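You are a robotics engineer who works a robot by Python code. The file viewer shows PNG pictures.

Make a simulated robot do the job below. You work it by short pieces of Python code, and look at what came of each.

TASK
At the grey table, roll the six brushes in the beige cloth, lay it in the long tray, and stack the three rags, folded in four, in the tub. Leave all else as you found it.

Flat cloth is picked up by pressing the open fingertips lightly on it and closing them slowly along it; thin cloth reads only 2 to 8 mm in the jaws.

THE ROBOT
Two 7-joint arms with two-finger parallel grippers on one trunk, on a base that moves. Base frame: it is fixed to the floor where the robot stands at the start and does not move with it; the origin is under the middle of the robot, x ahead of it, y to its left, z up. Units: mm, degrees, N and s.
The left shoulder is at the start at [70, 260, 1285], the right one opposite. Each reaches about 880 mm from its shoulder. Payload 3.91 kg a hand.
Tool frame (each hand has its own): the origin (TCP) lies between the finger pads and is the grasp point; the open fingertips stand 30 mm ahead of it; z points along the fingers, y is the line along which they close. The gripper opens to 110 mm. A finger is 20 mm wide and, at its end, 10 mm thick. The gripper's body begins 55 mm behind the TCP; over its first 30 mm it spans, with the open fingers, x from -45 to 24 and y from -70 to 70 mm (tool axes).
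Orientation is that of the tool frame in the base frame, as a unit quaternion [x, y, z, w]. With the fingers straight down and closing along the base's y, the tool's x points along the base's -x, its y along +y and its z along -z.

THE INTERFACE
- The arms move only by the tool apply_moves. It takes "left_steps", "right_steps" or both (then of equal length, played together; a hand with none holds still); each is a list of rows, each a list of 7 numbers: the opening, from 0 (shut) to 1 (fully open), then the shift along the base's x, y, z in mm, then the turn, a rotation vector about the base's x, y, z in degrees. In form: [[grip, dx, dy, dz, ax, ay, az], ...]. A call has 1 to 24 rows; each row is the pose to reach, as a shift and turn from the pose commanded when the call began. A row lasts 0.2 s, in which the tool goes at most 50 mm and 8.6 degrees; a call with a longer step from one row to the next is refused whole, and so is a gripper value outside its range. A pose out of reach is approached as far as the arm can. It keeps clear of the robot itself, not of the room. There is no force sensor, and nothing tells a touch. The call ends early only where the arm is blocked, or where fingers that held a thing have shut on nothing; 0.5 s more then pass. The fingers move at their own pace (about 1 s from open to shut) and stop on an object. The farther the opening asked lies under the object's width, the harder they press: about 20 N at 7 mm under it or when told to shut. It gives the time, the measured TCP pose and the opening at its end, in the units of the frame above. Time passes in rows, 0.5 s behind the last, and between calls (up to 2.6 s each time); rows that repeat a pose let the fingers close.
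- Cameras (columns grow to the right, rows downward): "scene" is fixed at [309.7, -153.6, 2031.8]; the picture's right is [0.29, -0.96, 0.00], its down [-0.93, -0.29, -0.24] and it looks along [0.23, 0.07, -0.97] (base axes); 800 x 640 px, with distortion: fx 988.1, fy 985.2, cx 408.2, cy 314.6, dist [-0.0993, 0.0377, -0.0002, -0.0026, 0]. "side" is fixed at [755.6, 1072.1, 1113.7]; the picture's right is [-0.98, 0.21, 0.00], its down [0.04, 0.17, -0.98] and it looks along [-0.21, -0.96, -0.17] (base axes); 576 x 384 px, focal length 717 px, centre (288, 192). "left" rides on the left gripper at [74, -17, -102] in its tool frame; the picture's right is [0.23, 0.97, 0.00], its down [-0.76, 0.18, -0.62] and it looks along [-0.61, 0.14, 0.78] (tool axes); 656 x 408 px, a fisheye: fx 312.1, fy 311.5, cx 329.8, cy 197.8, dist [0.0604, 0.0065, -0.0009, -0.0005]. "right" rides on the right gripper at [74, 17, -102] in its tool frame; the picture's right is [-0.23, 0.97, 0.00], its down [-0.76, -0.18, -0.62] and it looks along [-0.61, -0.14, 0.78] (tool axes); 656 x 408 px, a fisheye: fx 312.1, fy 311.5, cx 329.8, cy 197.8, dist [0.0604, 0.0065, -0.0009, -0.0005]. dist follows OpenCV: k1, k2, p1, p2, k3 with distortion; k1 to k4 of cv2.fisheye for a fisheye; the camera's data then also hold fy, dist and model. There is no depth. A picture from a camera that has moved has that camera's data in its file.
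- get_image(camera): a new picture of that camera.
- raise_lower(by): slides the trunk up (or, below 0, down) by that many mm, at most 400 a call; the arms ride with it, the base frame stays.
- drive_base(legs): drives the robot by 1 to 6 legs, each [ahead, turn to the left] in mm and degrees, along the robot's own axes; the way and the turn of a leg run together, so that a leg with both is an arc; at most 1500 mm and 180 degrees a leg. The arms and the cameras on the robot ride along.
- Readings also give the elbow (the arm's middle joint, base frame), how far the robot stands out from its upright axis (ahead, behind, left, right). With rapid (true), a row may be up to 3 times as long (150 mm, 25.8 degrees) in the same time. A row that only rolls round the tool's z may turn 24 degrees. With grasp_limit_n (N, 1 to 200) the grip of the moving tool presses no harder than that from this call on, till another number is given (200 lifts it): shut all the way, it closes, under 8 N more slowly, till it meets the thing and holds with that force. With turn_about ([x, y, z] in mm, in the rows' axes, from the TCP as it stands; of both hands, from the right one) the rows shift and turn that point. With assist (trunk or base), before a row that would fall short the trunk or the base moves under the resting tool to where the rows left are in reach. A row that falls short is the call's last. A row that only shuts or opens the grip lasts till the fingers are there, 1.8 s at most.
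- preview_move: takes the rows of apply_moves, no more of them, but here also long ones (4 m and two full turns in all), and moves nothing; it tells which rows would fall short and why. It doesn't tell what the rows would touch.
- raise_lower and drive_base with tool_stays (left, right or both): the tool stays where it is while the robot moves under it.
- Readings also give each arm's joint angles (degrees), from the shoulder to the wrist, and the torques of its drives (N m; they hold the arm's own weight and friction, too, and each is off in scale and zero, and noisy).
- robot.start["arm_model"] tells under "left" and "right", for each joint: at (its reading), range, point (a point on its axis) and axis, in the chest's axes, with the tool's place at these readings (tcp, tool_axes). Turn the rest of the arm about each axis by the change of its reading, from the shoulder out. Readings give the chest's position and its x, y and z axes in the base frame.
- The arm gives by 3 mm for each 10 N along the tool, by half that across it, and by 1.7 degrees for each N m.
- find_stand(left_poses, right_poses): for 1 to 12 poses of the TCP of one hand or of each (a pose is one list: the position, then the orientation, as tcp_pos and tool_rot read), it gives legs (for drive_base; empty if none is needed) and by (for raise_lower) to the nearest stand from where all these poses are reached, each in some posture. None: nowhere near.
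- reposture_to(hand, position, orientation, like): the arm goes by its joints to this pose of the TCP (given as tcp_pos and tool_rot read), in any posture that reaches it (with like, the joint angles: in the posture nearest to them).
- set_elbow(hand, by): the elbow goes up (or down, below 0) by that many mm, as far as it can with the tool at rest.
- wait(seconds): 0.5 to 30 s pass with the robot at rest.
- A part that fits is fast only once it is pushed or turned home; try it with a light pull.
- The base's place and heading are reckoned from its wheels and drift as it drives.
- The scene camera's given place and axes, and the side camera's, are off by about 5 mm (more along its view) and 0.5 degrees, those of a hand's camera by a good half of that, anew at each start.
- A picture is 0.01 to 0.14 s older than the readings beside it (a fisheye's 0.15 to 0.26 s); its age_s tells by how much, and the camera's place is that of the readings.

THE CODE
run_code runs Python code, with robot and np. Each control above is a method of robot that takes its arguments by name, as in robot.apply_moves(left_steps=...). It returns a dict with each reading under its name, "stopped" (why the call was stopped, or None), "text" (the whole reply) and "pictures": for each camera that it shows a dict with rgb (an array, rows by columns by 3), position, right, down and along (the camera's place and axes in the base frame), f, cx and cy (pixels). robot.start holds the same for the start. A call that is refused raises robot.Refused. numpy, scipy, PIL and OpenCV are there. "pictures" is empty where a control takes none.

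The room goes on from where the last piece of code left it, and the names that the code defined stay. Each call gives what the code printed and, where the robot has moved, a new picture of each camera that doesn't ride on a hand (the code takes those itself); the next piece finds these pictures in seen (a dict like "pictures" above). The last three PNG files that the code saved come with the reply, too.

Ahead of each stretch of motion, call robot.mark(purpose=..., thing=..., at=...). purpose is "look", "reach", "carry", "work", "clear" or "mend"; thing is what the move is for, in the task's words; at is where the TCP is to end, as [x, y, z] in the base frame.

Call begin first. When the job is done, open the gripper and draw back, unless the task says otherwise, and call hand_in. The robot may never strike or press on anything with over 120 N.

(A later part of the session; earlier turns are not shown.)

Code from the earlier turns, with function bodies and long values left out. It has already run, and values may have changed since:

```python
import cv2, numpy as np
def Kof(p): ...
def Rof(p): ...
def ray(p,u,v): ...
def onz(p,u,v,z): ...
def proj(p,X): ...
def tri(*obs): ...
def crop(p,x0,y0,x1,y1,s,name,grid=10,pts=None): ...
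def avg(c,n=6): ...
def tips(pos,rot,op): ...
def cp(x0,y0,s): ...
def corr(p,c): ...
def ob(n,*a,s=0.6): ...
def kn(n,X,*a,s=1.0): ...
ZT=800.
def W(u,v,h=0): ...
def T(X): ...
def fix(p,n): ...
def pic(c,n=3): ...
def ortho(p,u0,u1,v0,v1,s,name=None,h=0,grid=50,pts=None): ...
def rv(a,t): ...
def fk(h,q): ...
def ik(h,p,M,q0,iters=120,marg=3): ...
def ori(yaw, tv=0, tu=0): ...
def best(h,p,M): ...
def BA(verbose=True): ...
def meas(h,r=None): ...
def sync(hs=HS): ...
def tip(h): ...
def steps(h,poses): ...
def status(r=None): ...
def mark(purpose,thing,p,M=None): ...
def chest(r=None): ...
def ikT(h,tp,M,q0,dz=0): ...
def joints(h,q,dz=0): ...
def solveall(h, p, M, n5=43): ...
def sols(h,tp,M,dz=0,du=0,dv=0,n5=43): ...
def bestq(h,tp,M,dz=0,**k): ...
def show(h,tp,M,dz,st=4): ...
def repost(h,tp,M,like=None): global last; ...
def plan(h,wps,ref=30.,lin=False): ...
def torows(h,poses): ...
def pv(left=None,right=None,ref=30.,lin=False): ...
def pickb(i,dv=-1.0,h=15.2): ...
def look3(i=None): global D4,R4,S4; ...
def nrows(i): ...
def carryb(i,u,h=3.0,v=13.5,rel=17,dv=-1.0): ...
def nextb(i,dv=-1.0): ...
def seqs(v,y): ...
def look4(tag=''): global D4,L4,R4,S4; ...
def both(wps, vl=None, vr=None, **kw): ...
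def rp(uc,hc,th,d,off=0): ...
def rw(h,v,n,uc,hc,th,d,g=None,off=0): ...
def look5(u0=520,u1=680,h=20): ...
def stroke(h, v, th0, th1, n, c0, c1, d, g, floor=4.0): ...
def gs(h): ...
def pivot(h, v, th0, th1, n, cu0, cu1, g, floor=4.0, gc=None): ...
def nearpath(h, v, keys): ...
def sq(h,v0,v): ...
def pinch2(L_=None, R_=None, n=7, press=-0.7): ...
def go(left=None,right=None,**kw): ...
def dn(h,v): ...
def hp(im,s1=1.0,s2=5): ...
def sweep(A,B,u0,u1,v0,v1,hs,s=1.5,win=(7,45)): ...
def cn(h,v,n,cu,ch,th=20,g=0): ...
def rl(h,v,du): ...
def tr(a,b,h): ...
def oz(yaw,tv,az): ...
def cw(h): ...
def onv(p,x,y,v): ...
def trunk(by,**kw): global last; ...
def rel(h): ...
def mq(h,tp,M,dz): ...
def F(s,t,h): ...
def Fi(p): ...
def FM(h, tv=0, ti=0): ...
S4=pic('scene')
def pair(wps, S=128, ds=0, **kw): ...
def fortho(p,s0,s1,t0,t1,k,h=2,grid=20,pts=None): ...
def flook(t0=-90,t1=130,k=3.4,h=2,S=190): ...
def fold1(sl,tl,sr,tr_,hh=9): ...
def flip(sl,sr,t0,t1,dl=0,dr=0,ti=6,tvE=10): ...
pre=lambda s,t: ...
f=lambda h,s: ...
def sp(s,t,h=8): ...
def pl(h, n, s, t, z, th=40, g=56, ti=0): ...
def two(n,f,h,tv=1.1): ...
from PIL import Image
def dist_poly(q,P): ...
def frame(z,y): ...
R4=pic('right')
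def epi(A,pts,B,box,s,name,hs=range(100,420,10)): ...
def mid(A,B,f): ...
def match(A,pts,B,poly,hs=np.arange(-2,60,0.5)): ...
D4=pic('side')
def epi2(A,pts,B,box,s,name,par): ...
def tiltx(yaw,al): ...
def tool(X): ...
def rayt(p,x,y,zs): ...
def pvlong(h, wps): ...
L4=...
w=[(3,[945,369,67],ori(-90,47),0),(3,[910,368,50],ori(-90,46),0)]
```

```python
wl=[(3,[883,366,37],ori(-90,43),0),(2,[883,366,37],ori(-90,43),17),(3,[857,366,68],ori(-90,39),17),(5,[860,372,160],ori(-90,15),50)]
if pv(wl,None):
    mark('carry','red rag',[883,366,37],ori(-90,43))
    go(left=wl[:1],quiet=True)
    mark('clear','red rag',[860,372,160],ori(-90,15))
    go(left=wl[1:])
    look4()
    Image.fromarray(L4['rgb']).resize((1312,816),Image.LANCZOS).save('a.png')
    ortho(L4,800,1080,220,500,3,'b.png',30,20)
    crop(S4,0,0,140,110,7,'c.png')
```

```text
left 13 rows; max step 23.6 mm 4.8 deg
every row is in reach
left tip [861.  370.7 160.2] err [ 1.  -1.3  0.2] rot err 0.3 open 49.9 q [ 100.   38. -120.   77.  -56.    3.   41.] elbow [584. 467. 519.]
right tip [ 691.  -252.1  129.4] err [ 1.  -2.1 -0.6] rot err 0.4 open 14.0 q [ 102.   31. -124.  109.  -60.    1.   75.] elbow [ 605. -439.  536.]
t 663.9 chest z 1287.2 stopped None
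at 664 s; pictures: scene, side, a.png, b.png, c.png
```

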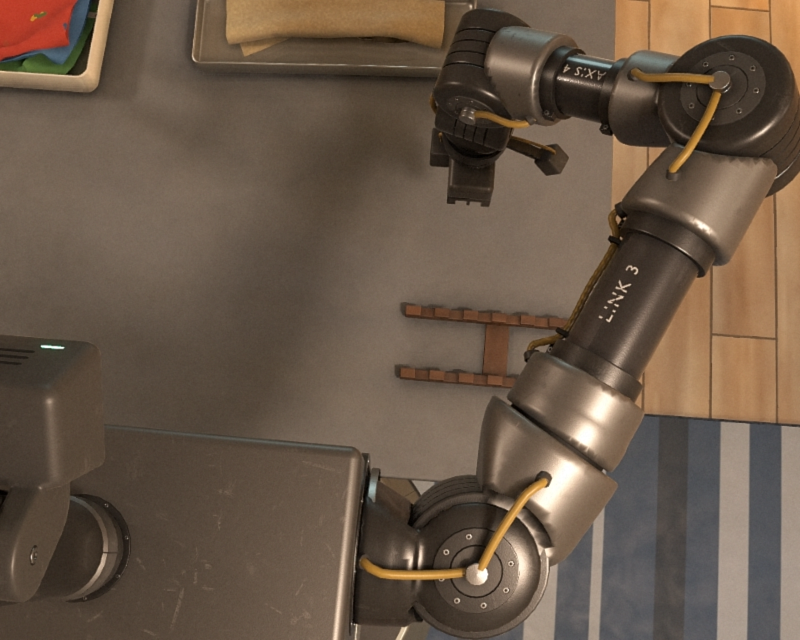

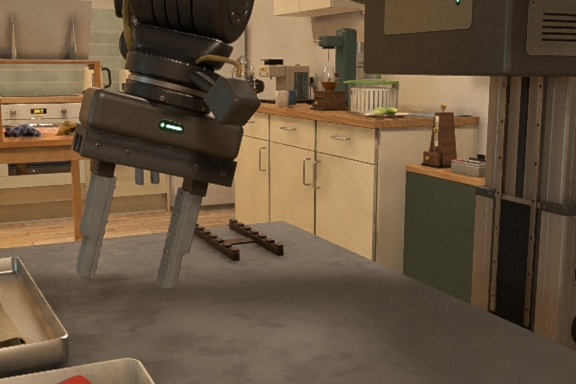

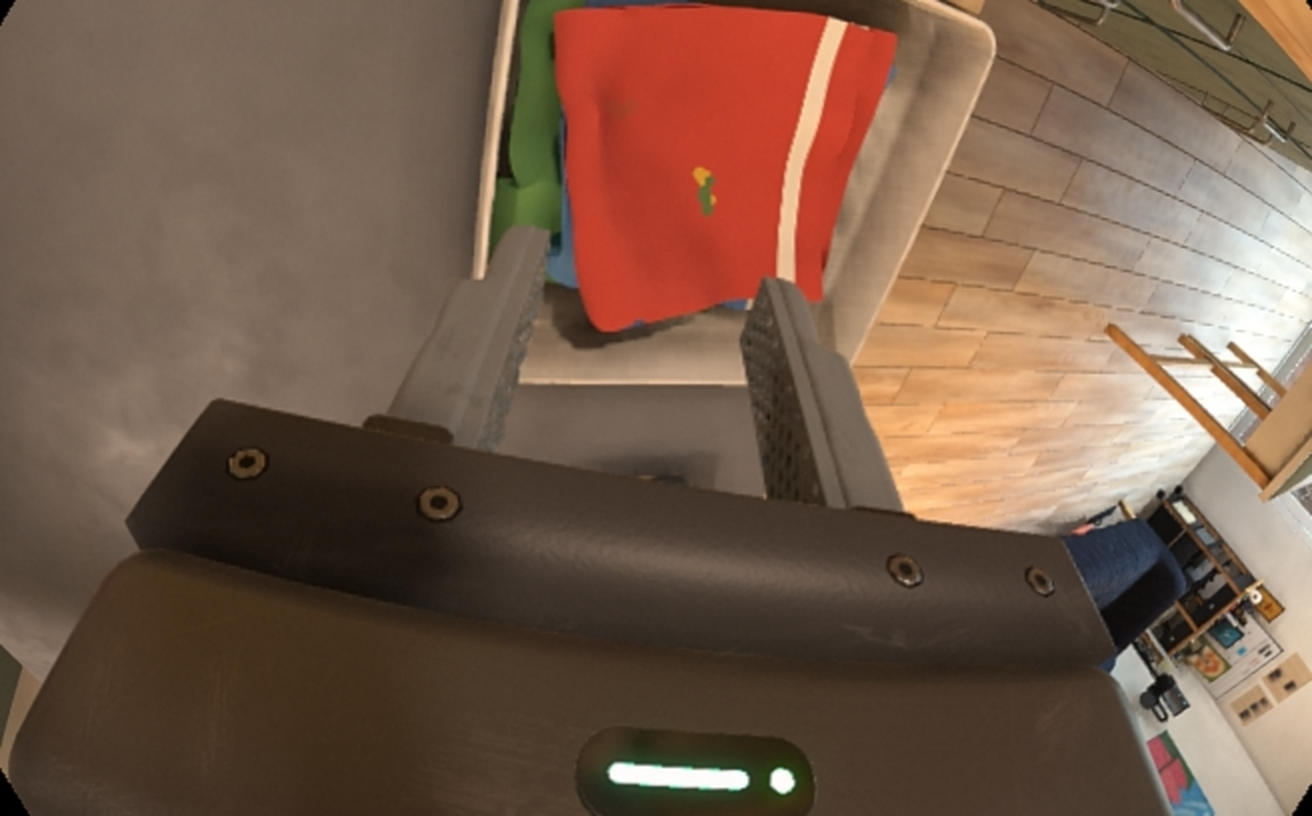

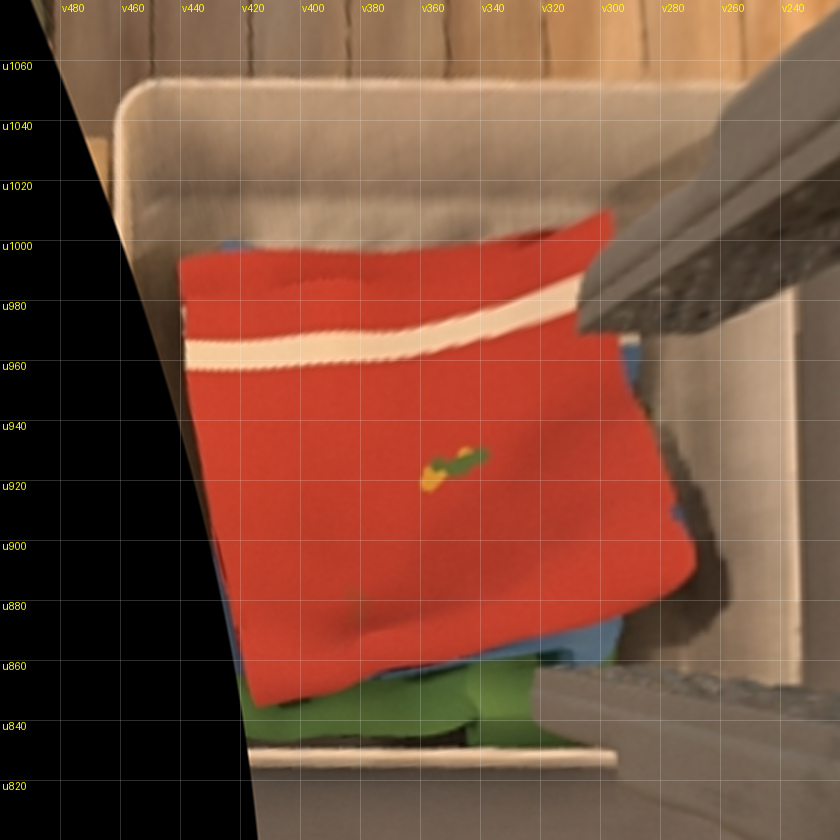

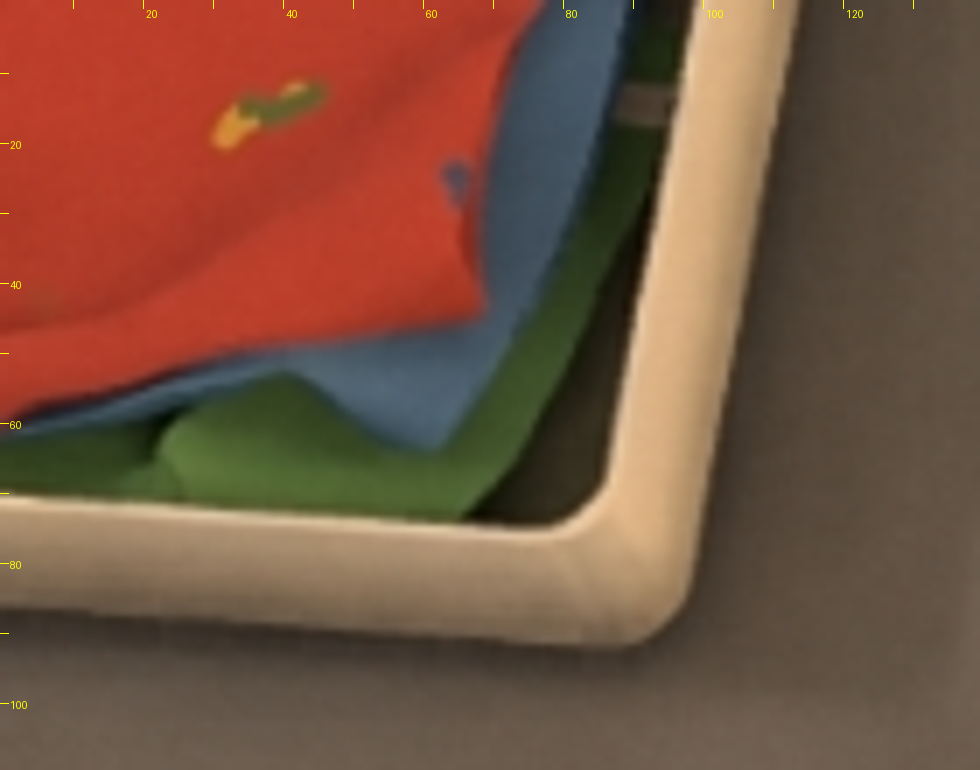

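```python
crop(L4,230,0,470,200,5,'a.png')
crop(D4,0,340,170,384,7,'b.png')
for nm,a in [('red spot',((L4,350.5,88),(S4,32,18))),('red spot2',((L4,352,104),(S4,44,13))),('red corner',((L4,301,164),(S4,68.5,44))),('blue dot on red',((L4,320,162),(S4,64.5,25))),('blue corner',((L4,276,141),(S4,61,63.5))),('green cuff',((L4,249,90),(S4,23,61))),('faint spot',((L4,312,54),(S4,5,43)))]:
    X,e=tri(*a); print(nm,np.round(T(X),1),e)
for x,y in [(75,375),(88,381),(57,383)]:
    print((x,y),[np.round(T(onz(D4,x,y,ZT+h))[:2]) for h in (45,50,55,60)])
```

```text
red spot [926.4 351.9  20.9] [1.6 1.6]
red spot2 [933.3 336.   21.8] [2.7 2.7]
red corner [882.3 282.8  47.3] [3.4 3.4]
blue dot on red [901.2 289.7  55.3] [0.5 0.5]
blue corner [860.4 295.1  29.4] [2. 2.]
green cuff [840.2 343.6  45.4] [10.4 10.4]
faint spot [882.1 379.1  27.6] [2.1 2.1]
(75, 375) [array([887., 261.]), array([889., 273.]), array([890., 284.]), array([892., 296.])]
(88, 381) [array([879., 278.]), array([881., 290.]), array([882., 301.]), array([884., 312.])]
(57, 383) [array([904., 271.]), array([905., 283.]), array([906., 294.]), array([908., 305.])]
at 664 s; pictures: a.png, b.png
```

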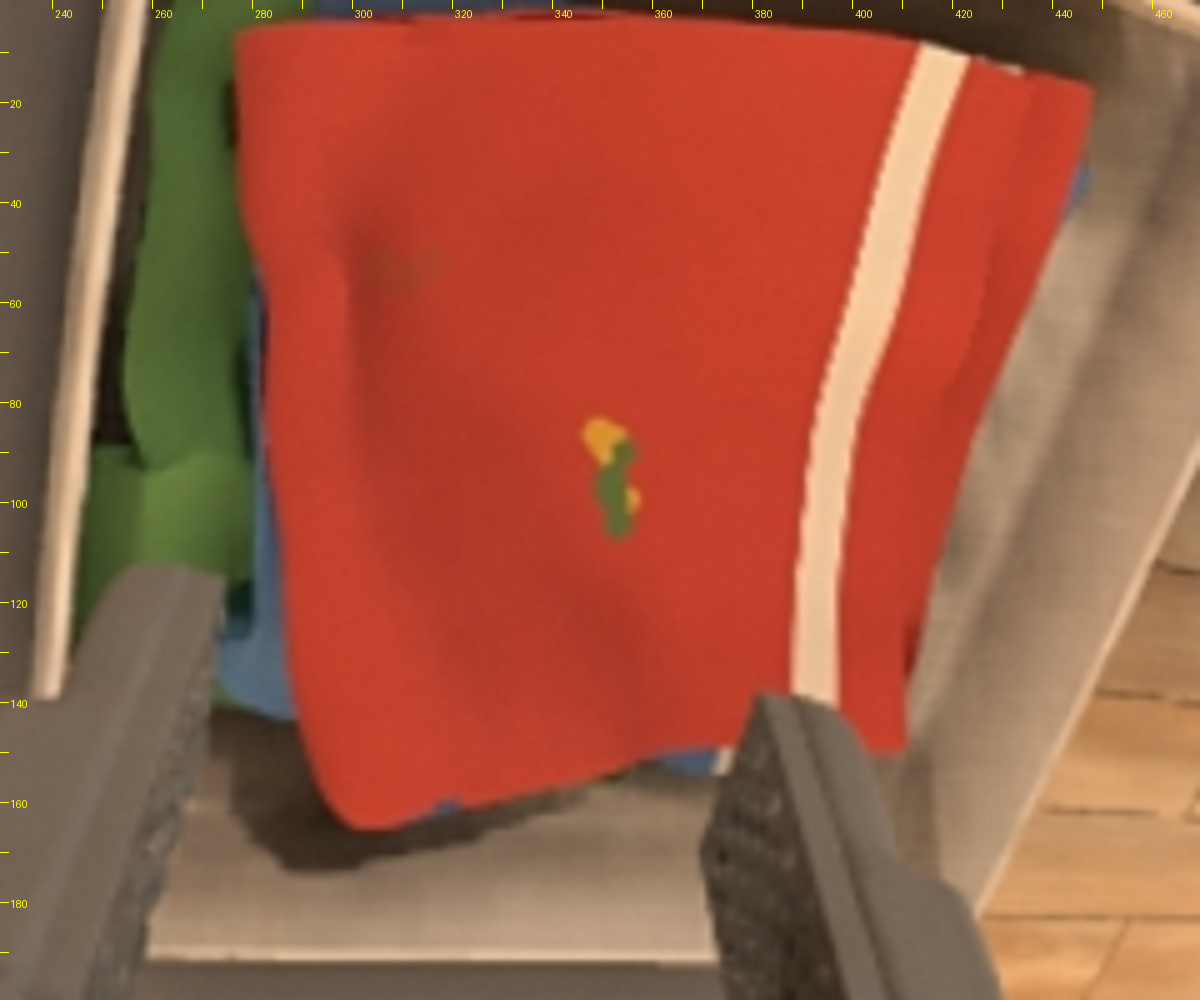

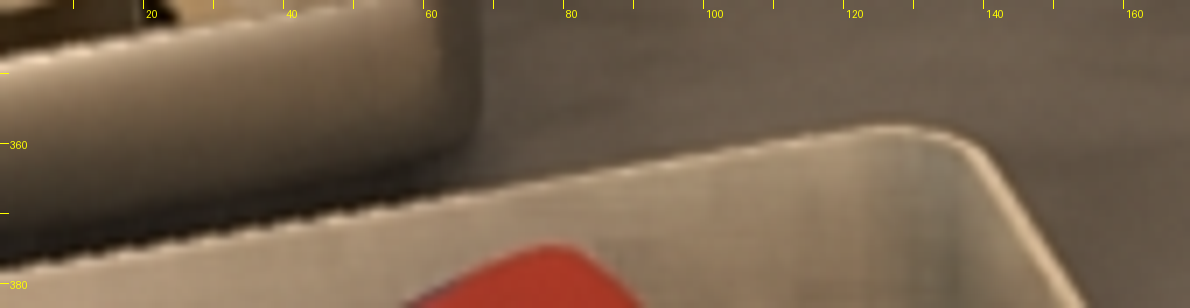

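```python
Mp=tiltx(-127,16)
w1=[(5,[868,310,80],Mp,40),(4,[874,314,21],Mp,40),(2,)]
w2=[(3,[866,306,80],Mp,40),(5,[855,365,165],ori(-100,15),70)]
if pv(w1+w2,None):
    mark('work','the three rags',[874,314,21],Mp)
    go(left=w1)
    L4=pic('left'); Image.fromarray(L4['rgb']).resize((1312,816),Image.LANCZOS).save('a.png')
```

```text
left 19 rows; max step 26.2 mm 8.2 deg
every row is in reach
left tip [875.1 313.5  21.5] err [ 1.1 -0.5  0.5] rot err 0.2 open 40.2 q [  83.   14. -127.   50.  -57.    2.    7.] elbow [639. 325. 420.]
right tip [ 690.9 -251.8  129.6] err [ 0.9 -1.8 -0.4] rot err 0.3 open 14.0 q [ 102.   31. -124.  109.  -60.    1.   75.] elbow [ 605. -438.  536.]
t 666.1 chest z 1288.6 stopped None
at 666 s; pictures: scene, side, a.png
```

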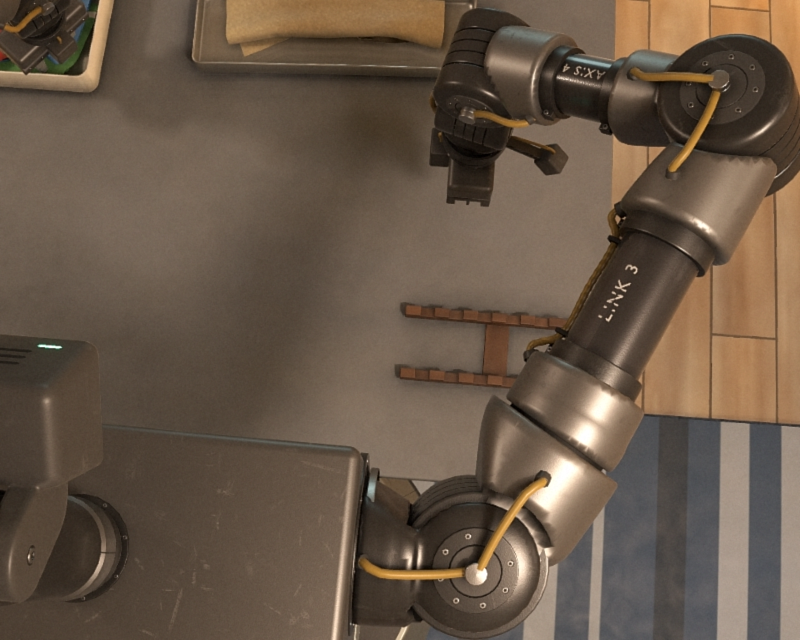

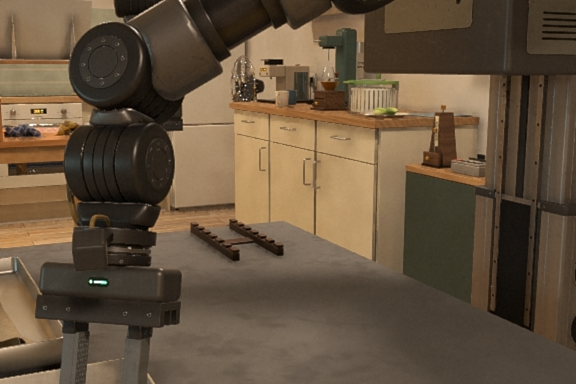

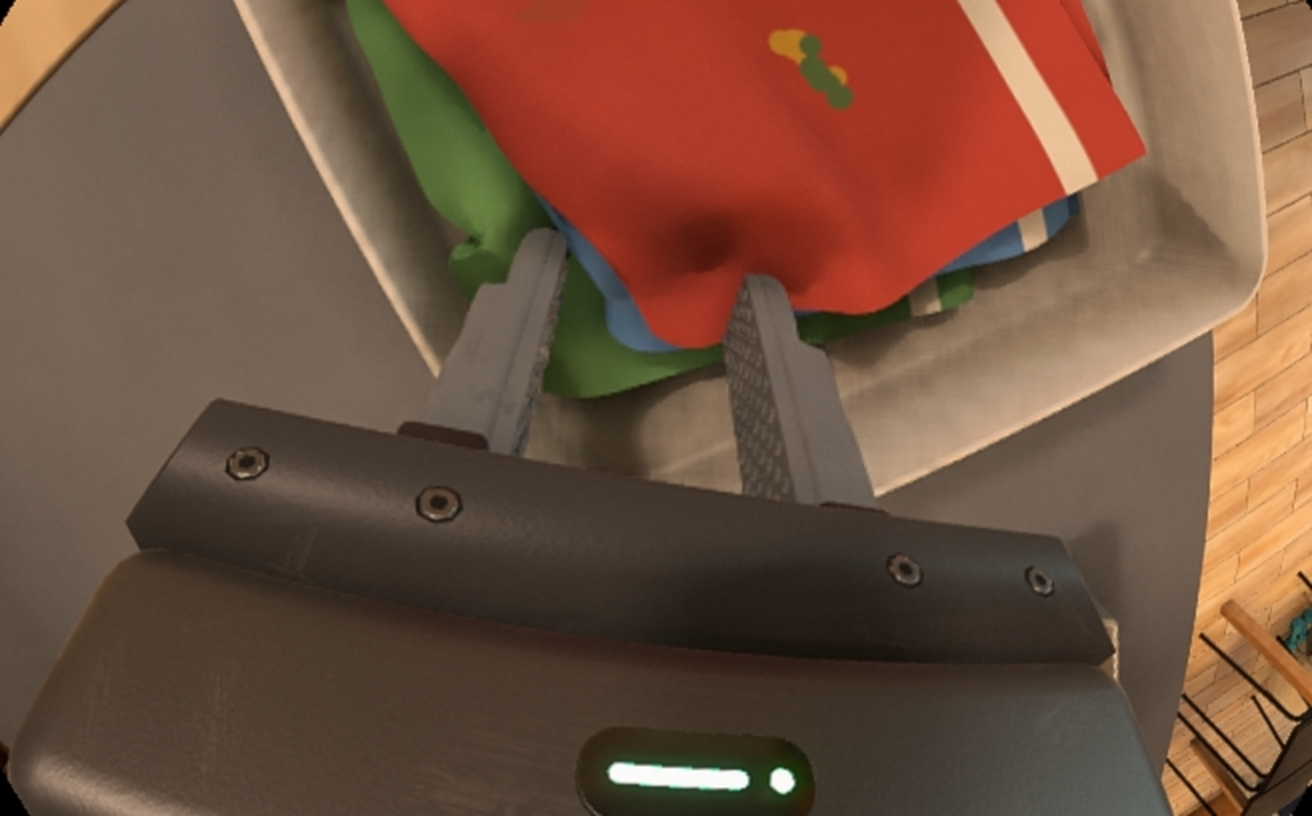

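```python
go(left=[(2,[874,314,15.5],Mp,40),(1,)])
mark('clear','the three rags',[855,365,165],ori(-100,15))
go(left=w2)
look4()
Image.fromarray(L4['rgb']).resize((1312,816),Image.LANCZOS).save('a.png')
ortho(L4,800,1080,220,500,3,'b.png',25,20)
crop(S4,0,0,140,110,7,'c.png')
```

```text
left tip [874.8 313.3  16.9] err [ 0.8 -0.7  1.4] rot err 0.2 open 40.2 q [  82.   14. -127.   50.  -56.    2.    6.] elbow [639. 323. 416.]
right tip [ 690.7 -252.1  129.7] err [ 0.7 -2.1 -0.3] rot err 0.3 open 14.0 q [ 102.   31. -124.  109.  -60.    1.   75.] elbow [ 605. -438.  536.]
t 666.8 chest z 1288.7 stopped None
left tip [855.4 365.3 164.7] err [ 0.4  0.3 -0.3] rot err 0.4 open 70.2 q [  97.   39. -114.   78.  -62.    0.   30.] elbow [582. 472. 510.]
right tip [ 690.8 -251.6  129.7] err [ 0.8 -1.6 -0.3] rot err 0.3 open 14.0 q [ 102.   31. -124.  109.  -60.    1.   75.] elbow [ 605. -438.  536.]
t 669.5 chest z 1287.9 stopped None
at 669 s; pictures: scene, side, a.png, b.png, c.png
```

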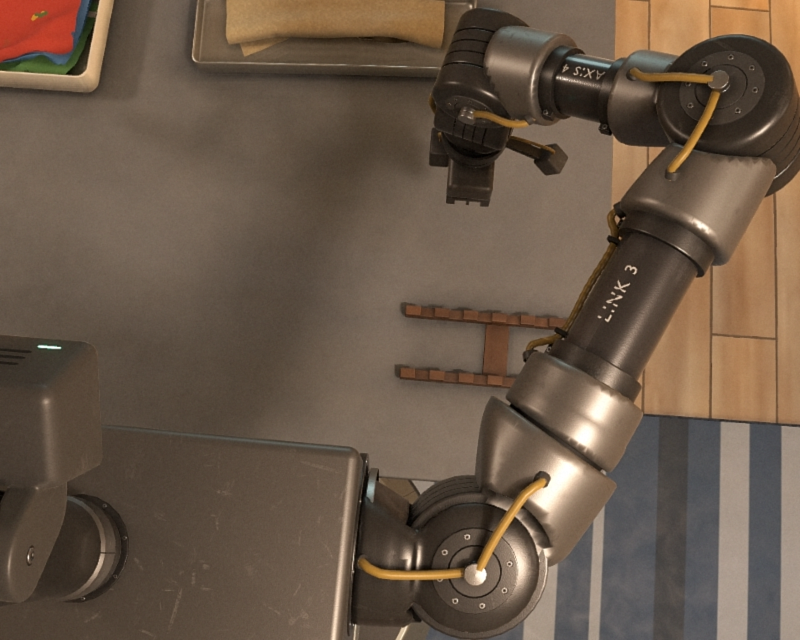

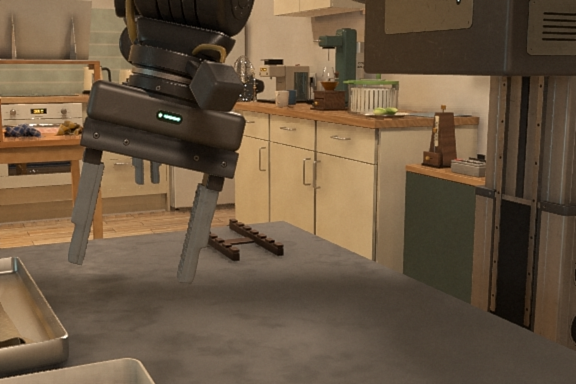

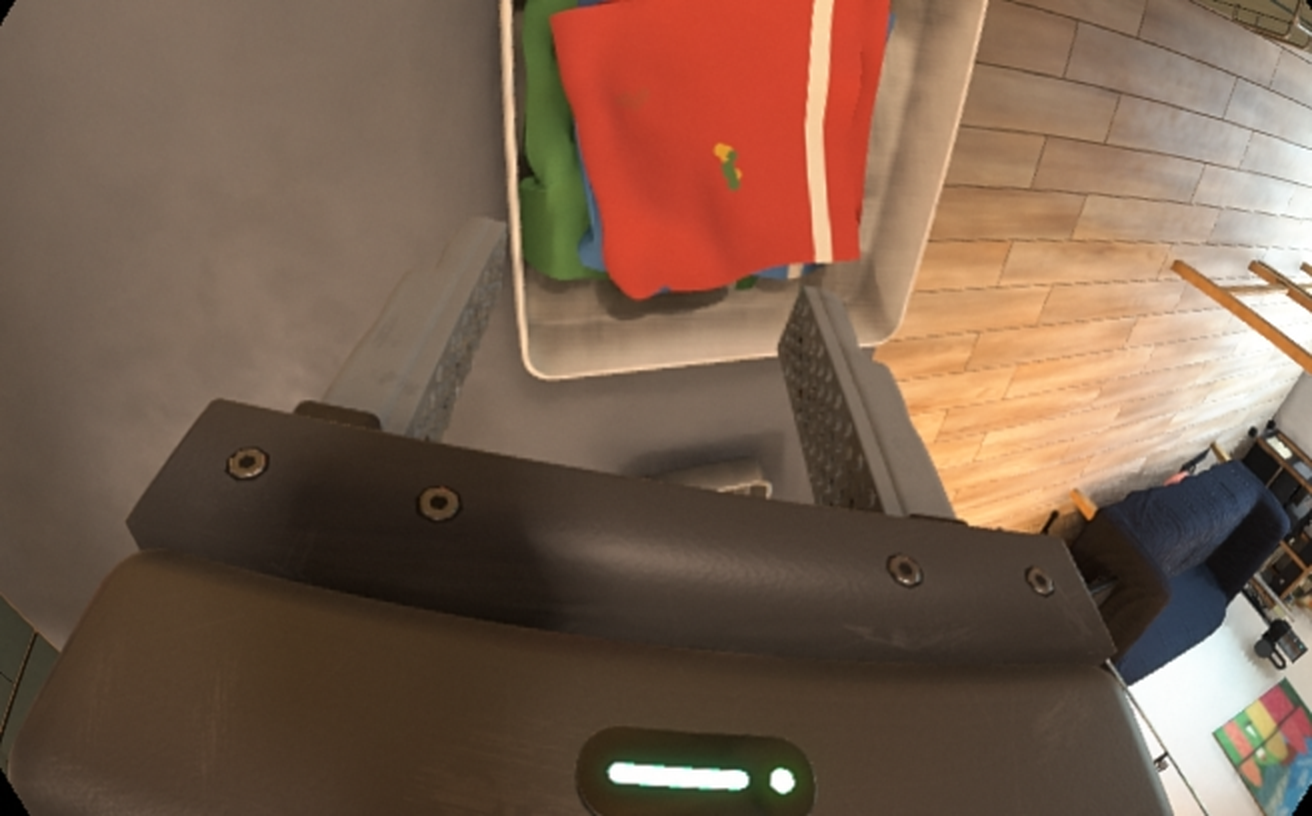

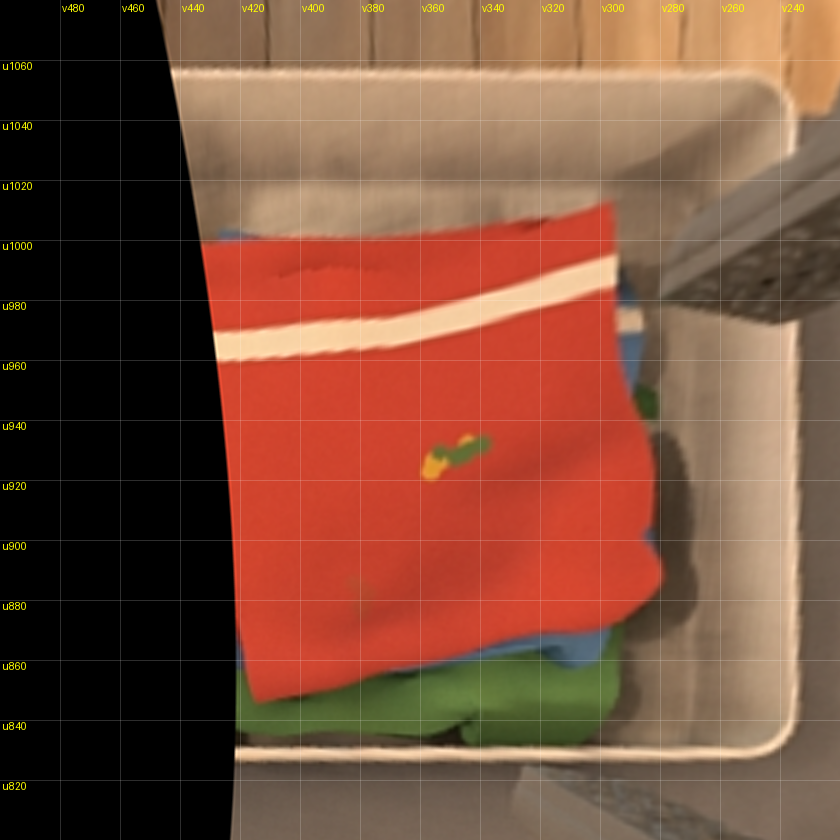

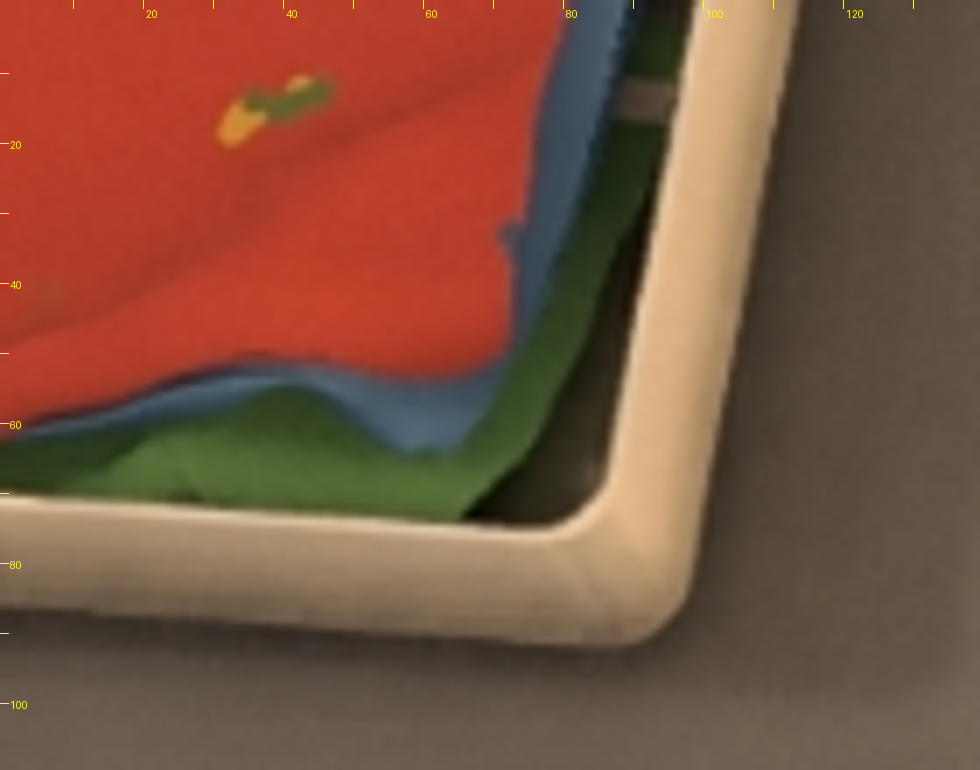

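```python
wl=[(8,[660,300,260],ori(-90,10),110)]
wr=[(8,[650,-270,260],ori(90,10),110)]
if pv(wl,wr):
    mark('clear','the three rags',[660,300,260],ori(-90,10))
    go(left=wl,right=wr)
    robot.wait(seconds=2)
    look4()
    crop(S4,0,0,500,110,2,'a.png')
    X,e=tri((S4,71.5,33),(L4,*proj(L4,onz(S4,71.5,33,ZT+40))[0])); print('ok')
    Image.fromarray(np.vstack([L4['rgb'][:300],R4['rgb'][:300]])).resize((1312,1200),Image.LANCZOS).save('b.png')
```

```text
left 8 rows; max step 28.1 mm 1.4 deg
right 8 rows; max step 17.4 mm 1.3 deg
every row is in reach
left tip [661.  298.8 260.2] err [ 1.  -1.2  0.2] rot err 0.5 open 110.0 q [ 120.   46. -118.  129.  -71.    2.   80.] elbow [523. 510. 609.]
right tip [ 649.7 -271.   259. ] err [-0.3 -1.  -1. ] rot err 0.3 open 110.0 q [ 121.   39. -120.  132.  -67.    1.   89.] elbow [ 544. -484.  628.]
t 672.3 chest z 1288.3 stopped None
ok
at 674 s; pictures: scene, side, c.png, a.png, b.png
```

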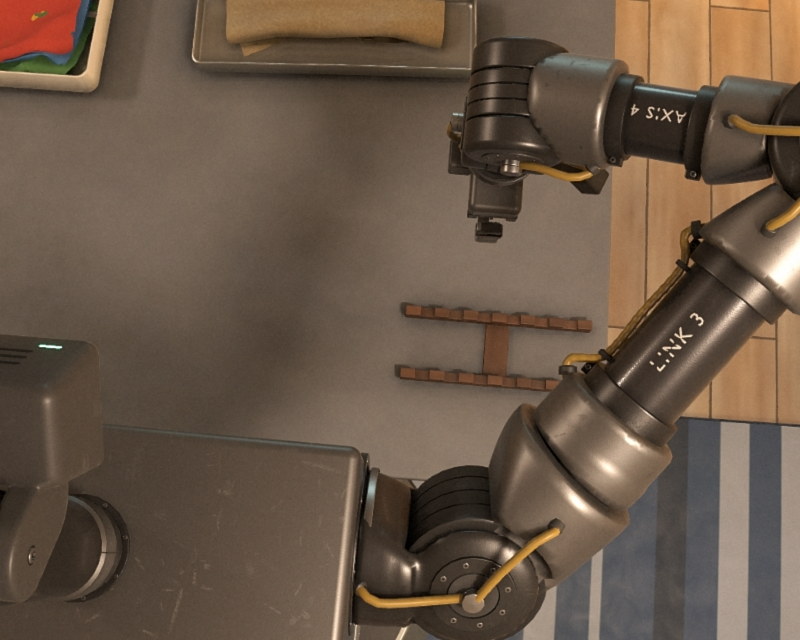

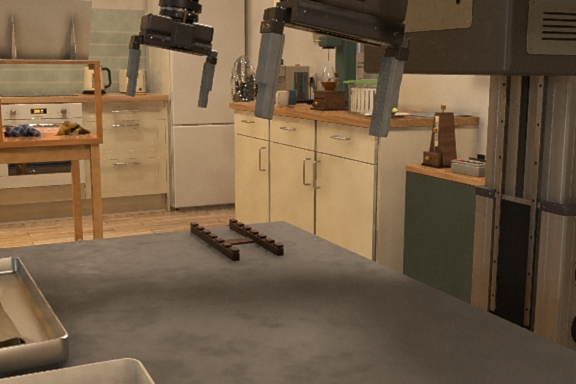

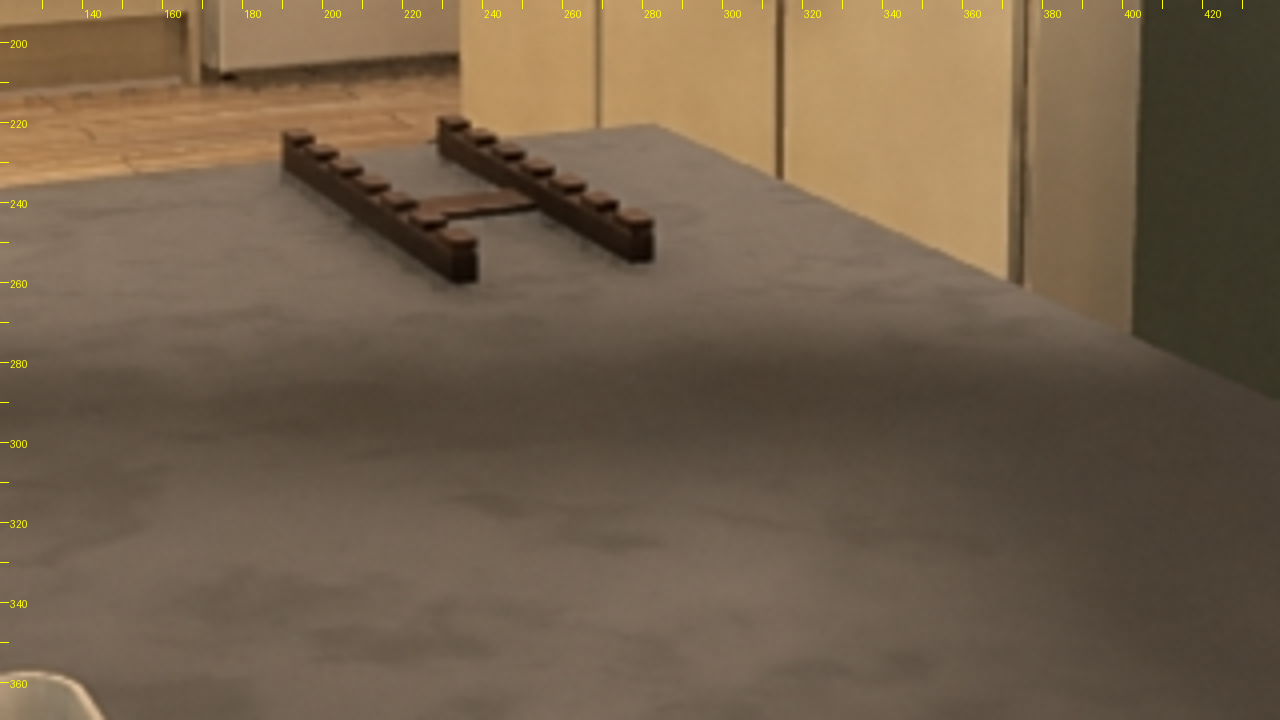

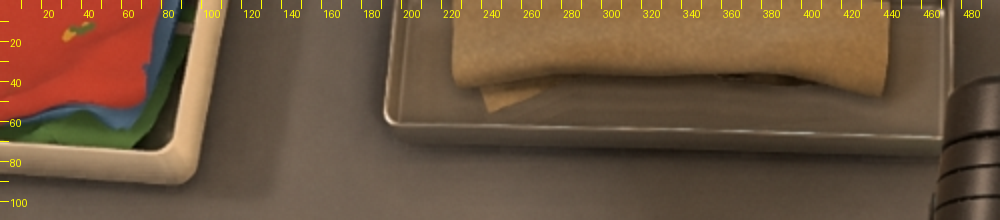

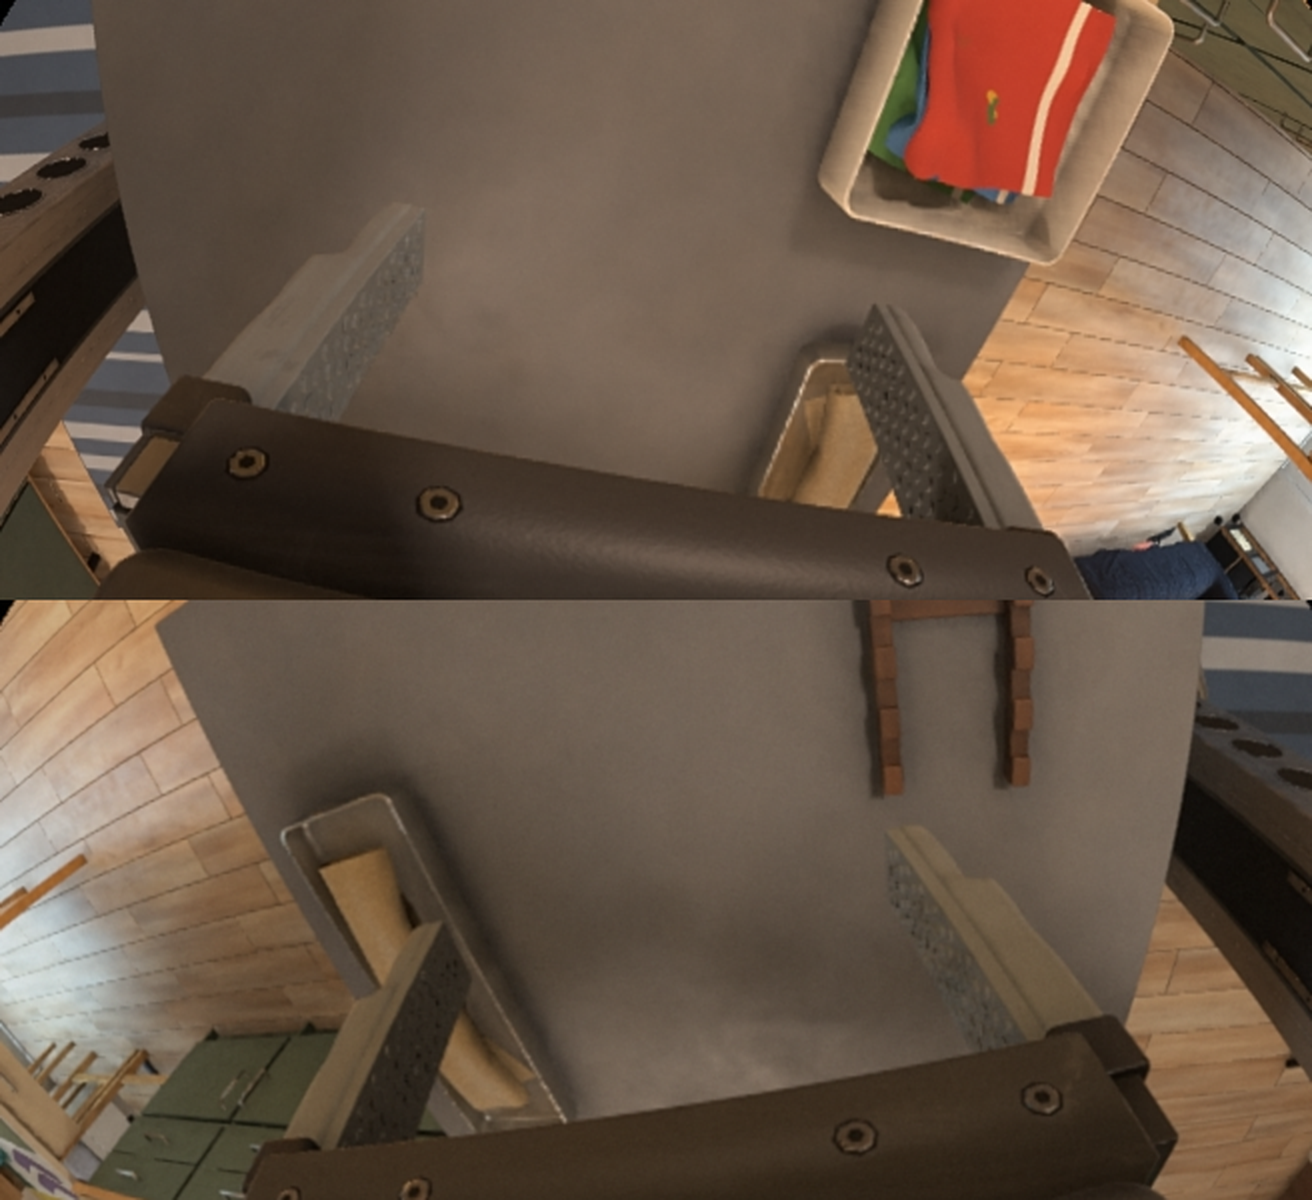

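Request:
hand_in()

```text
Handed in.
```

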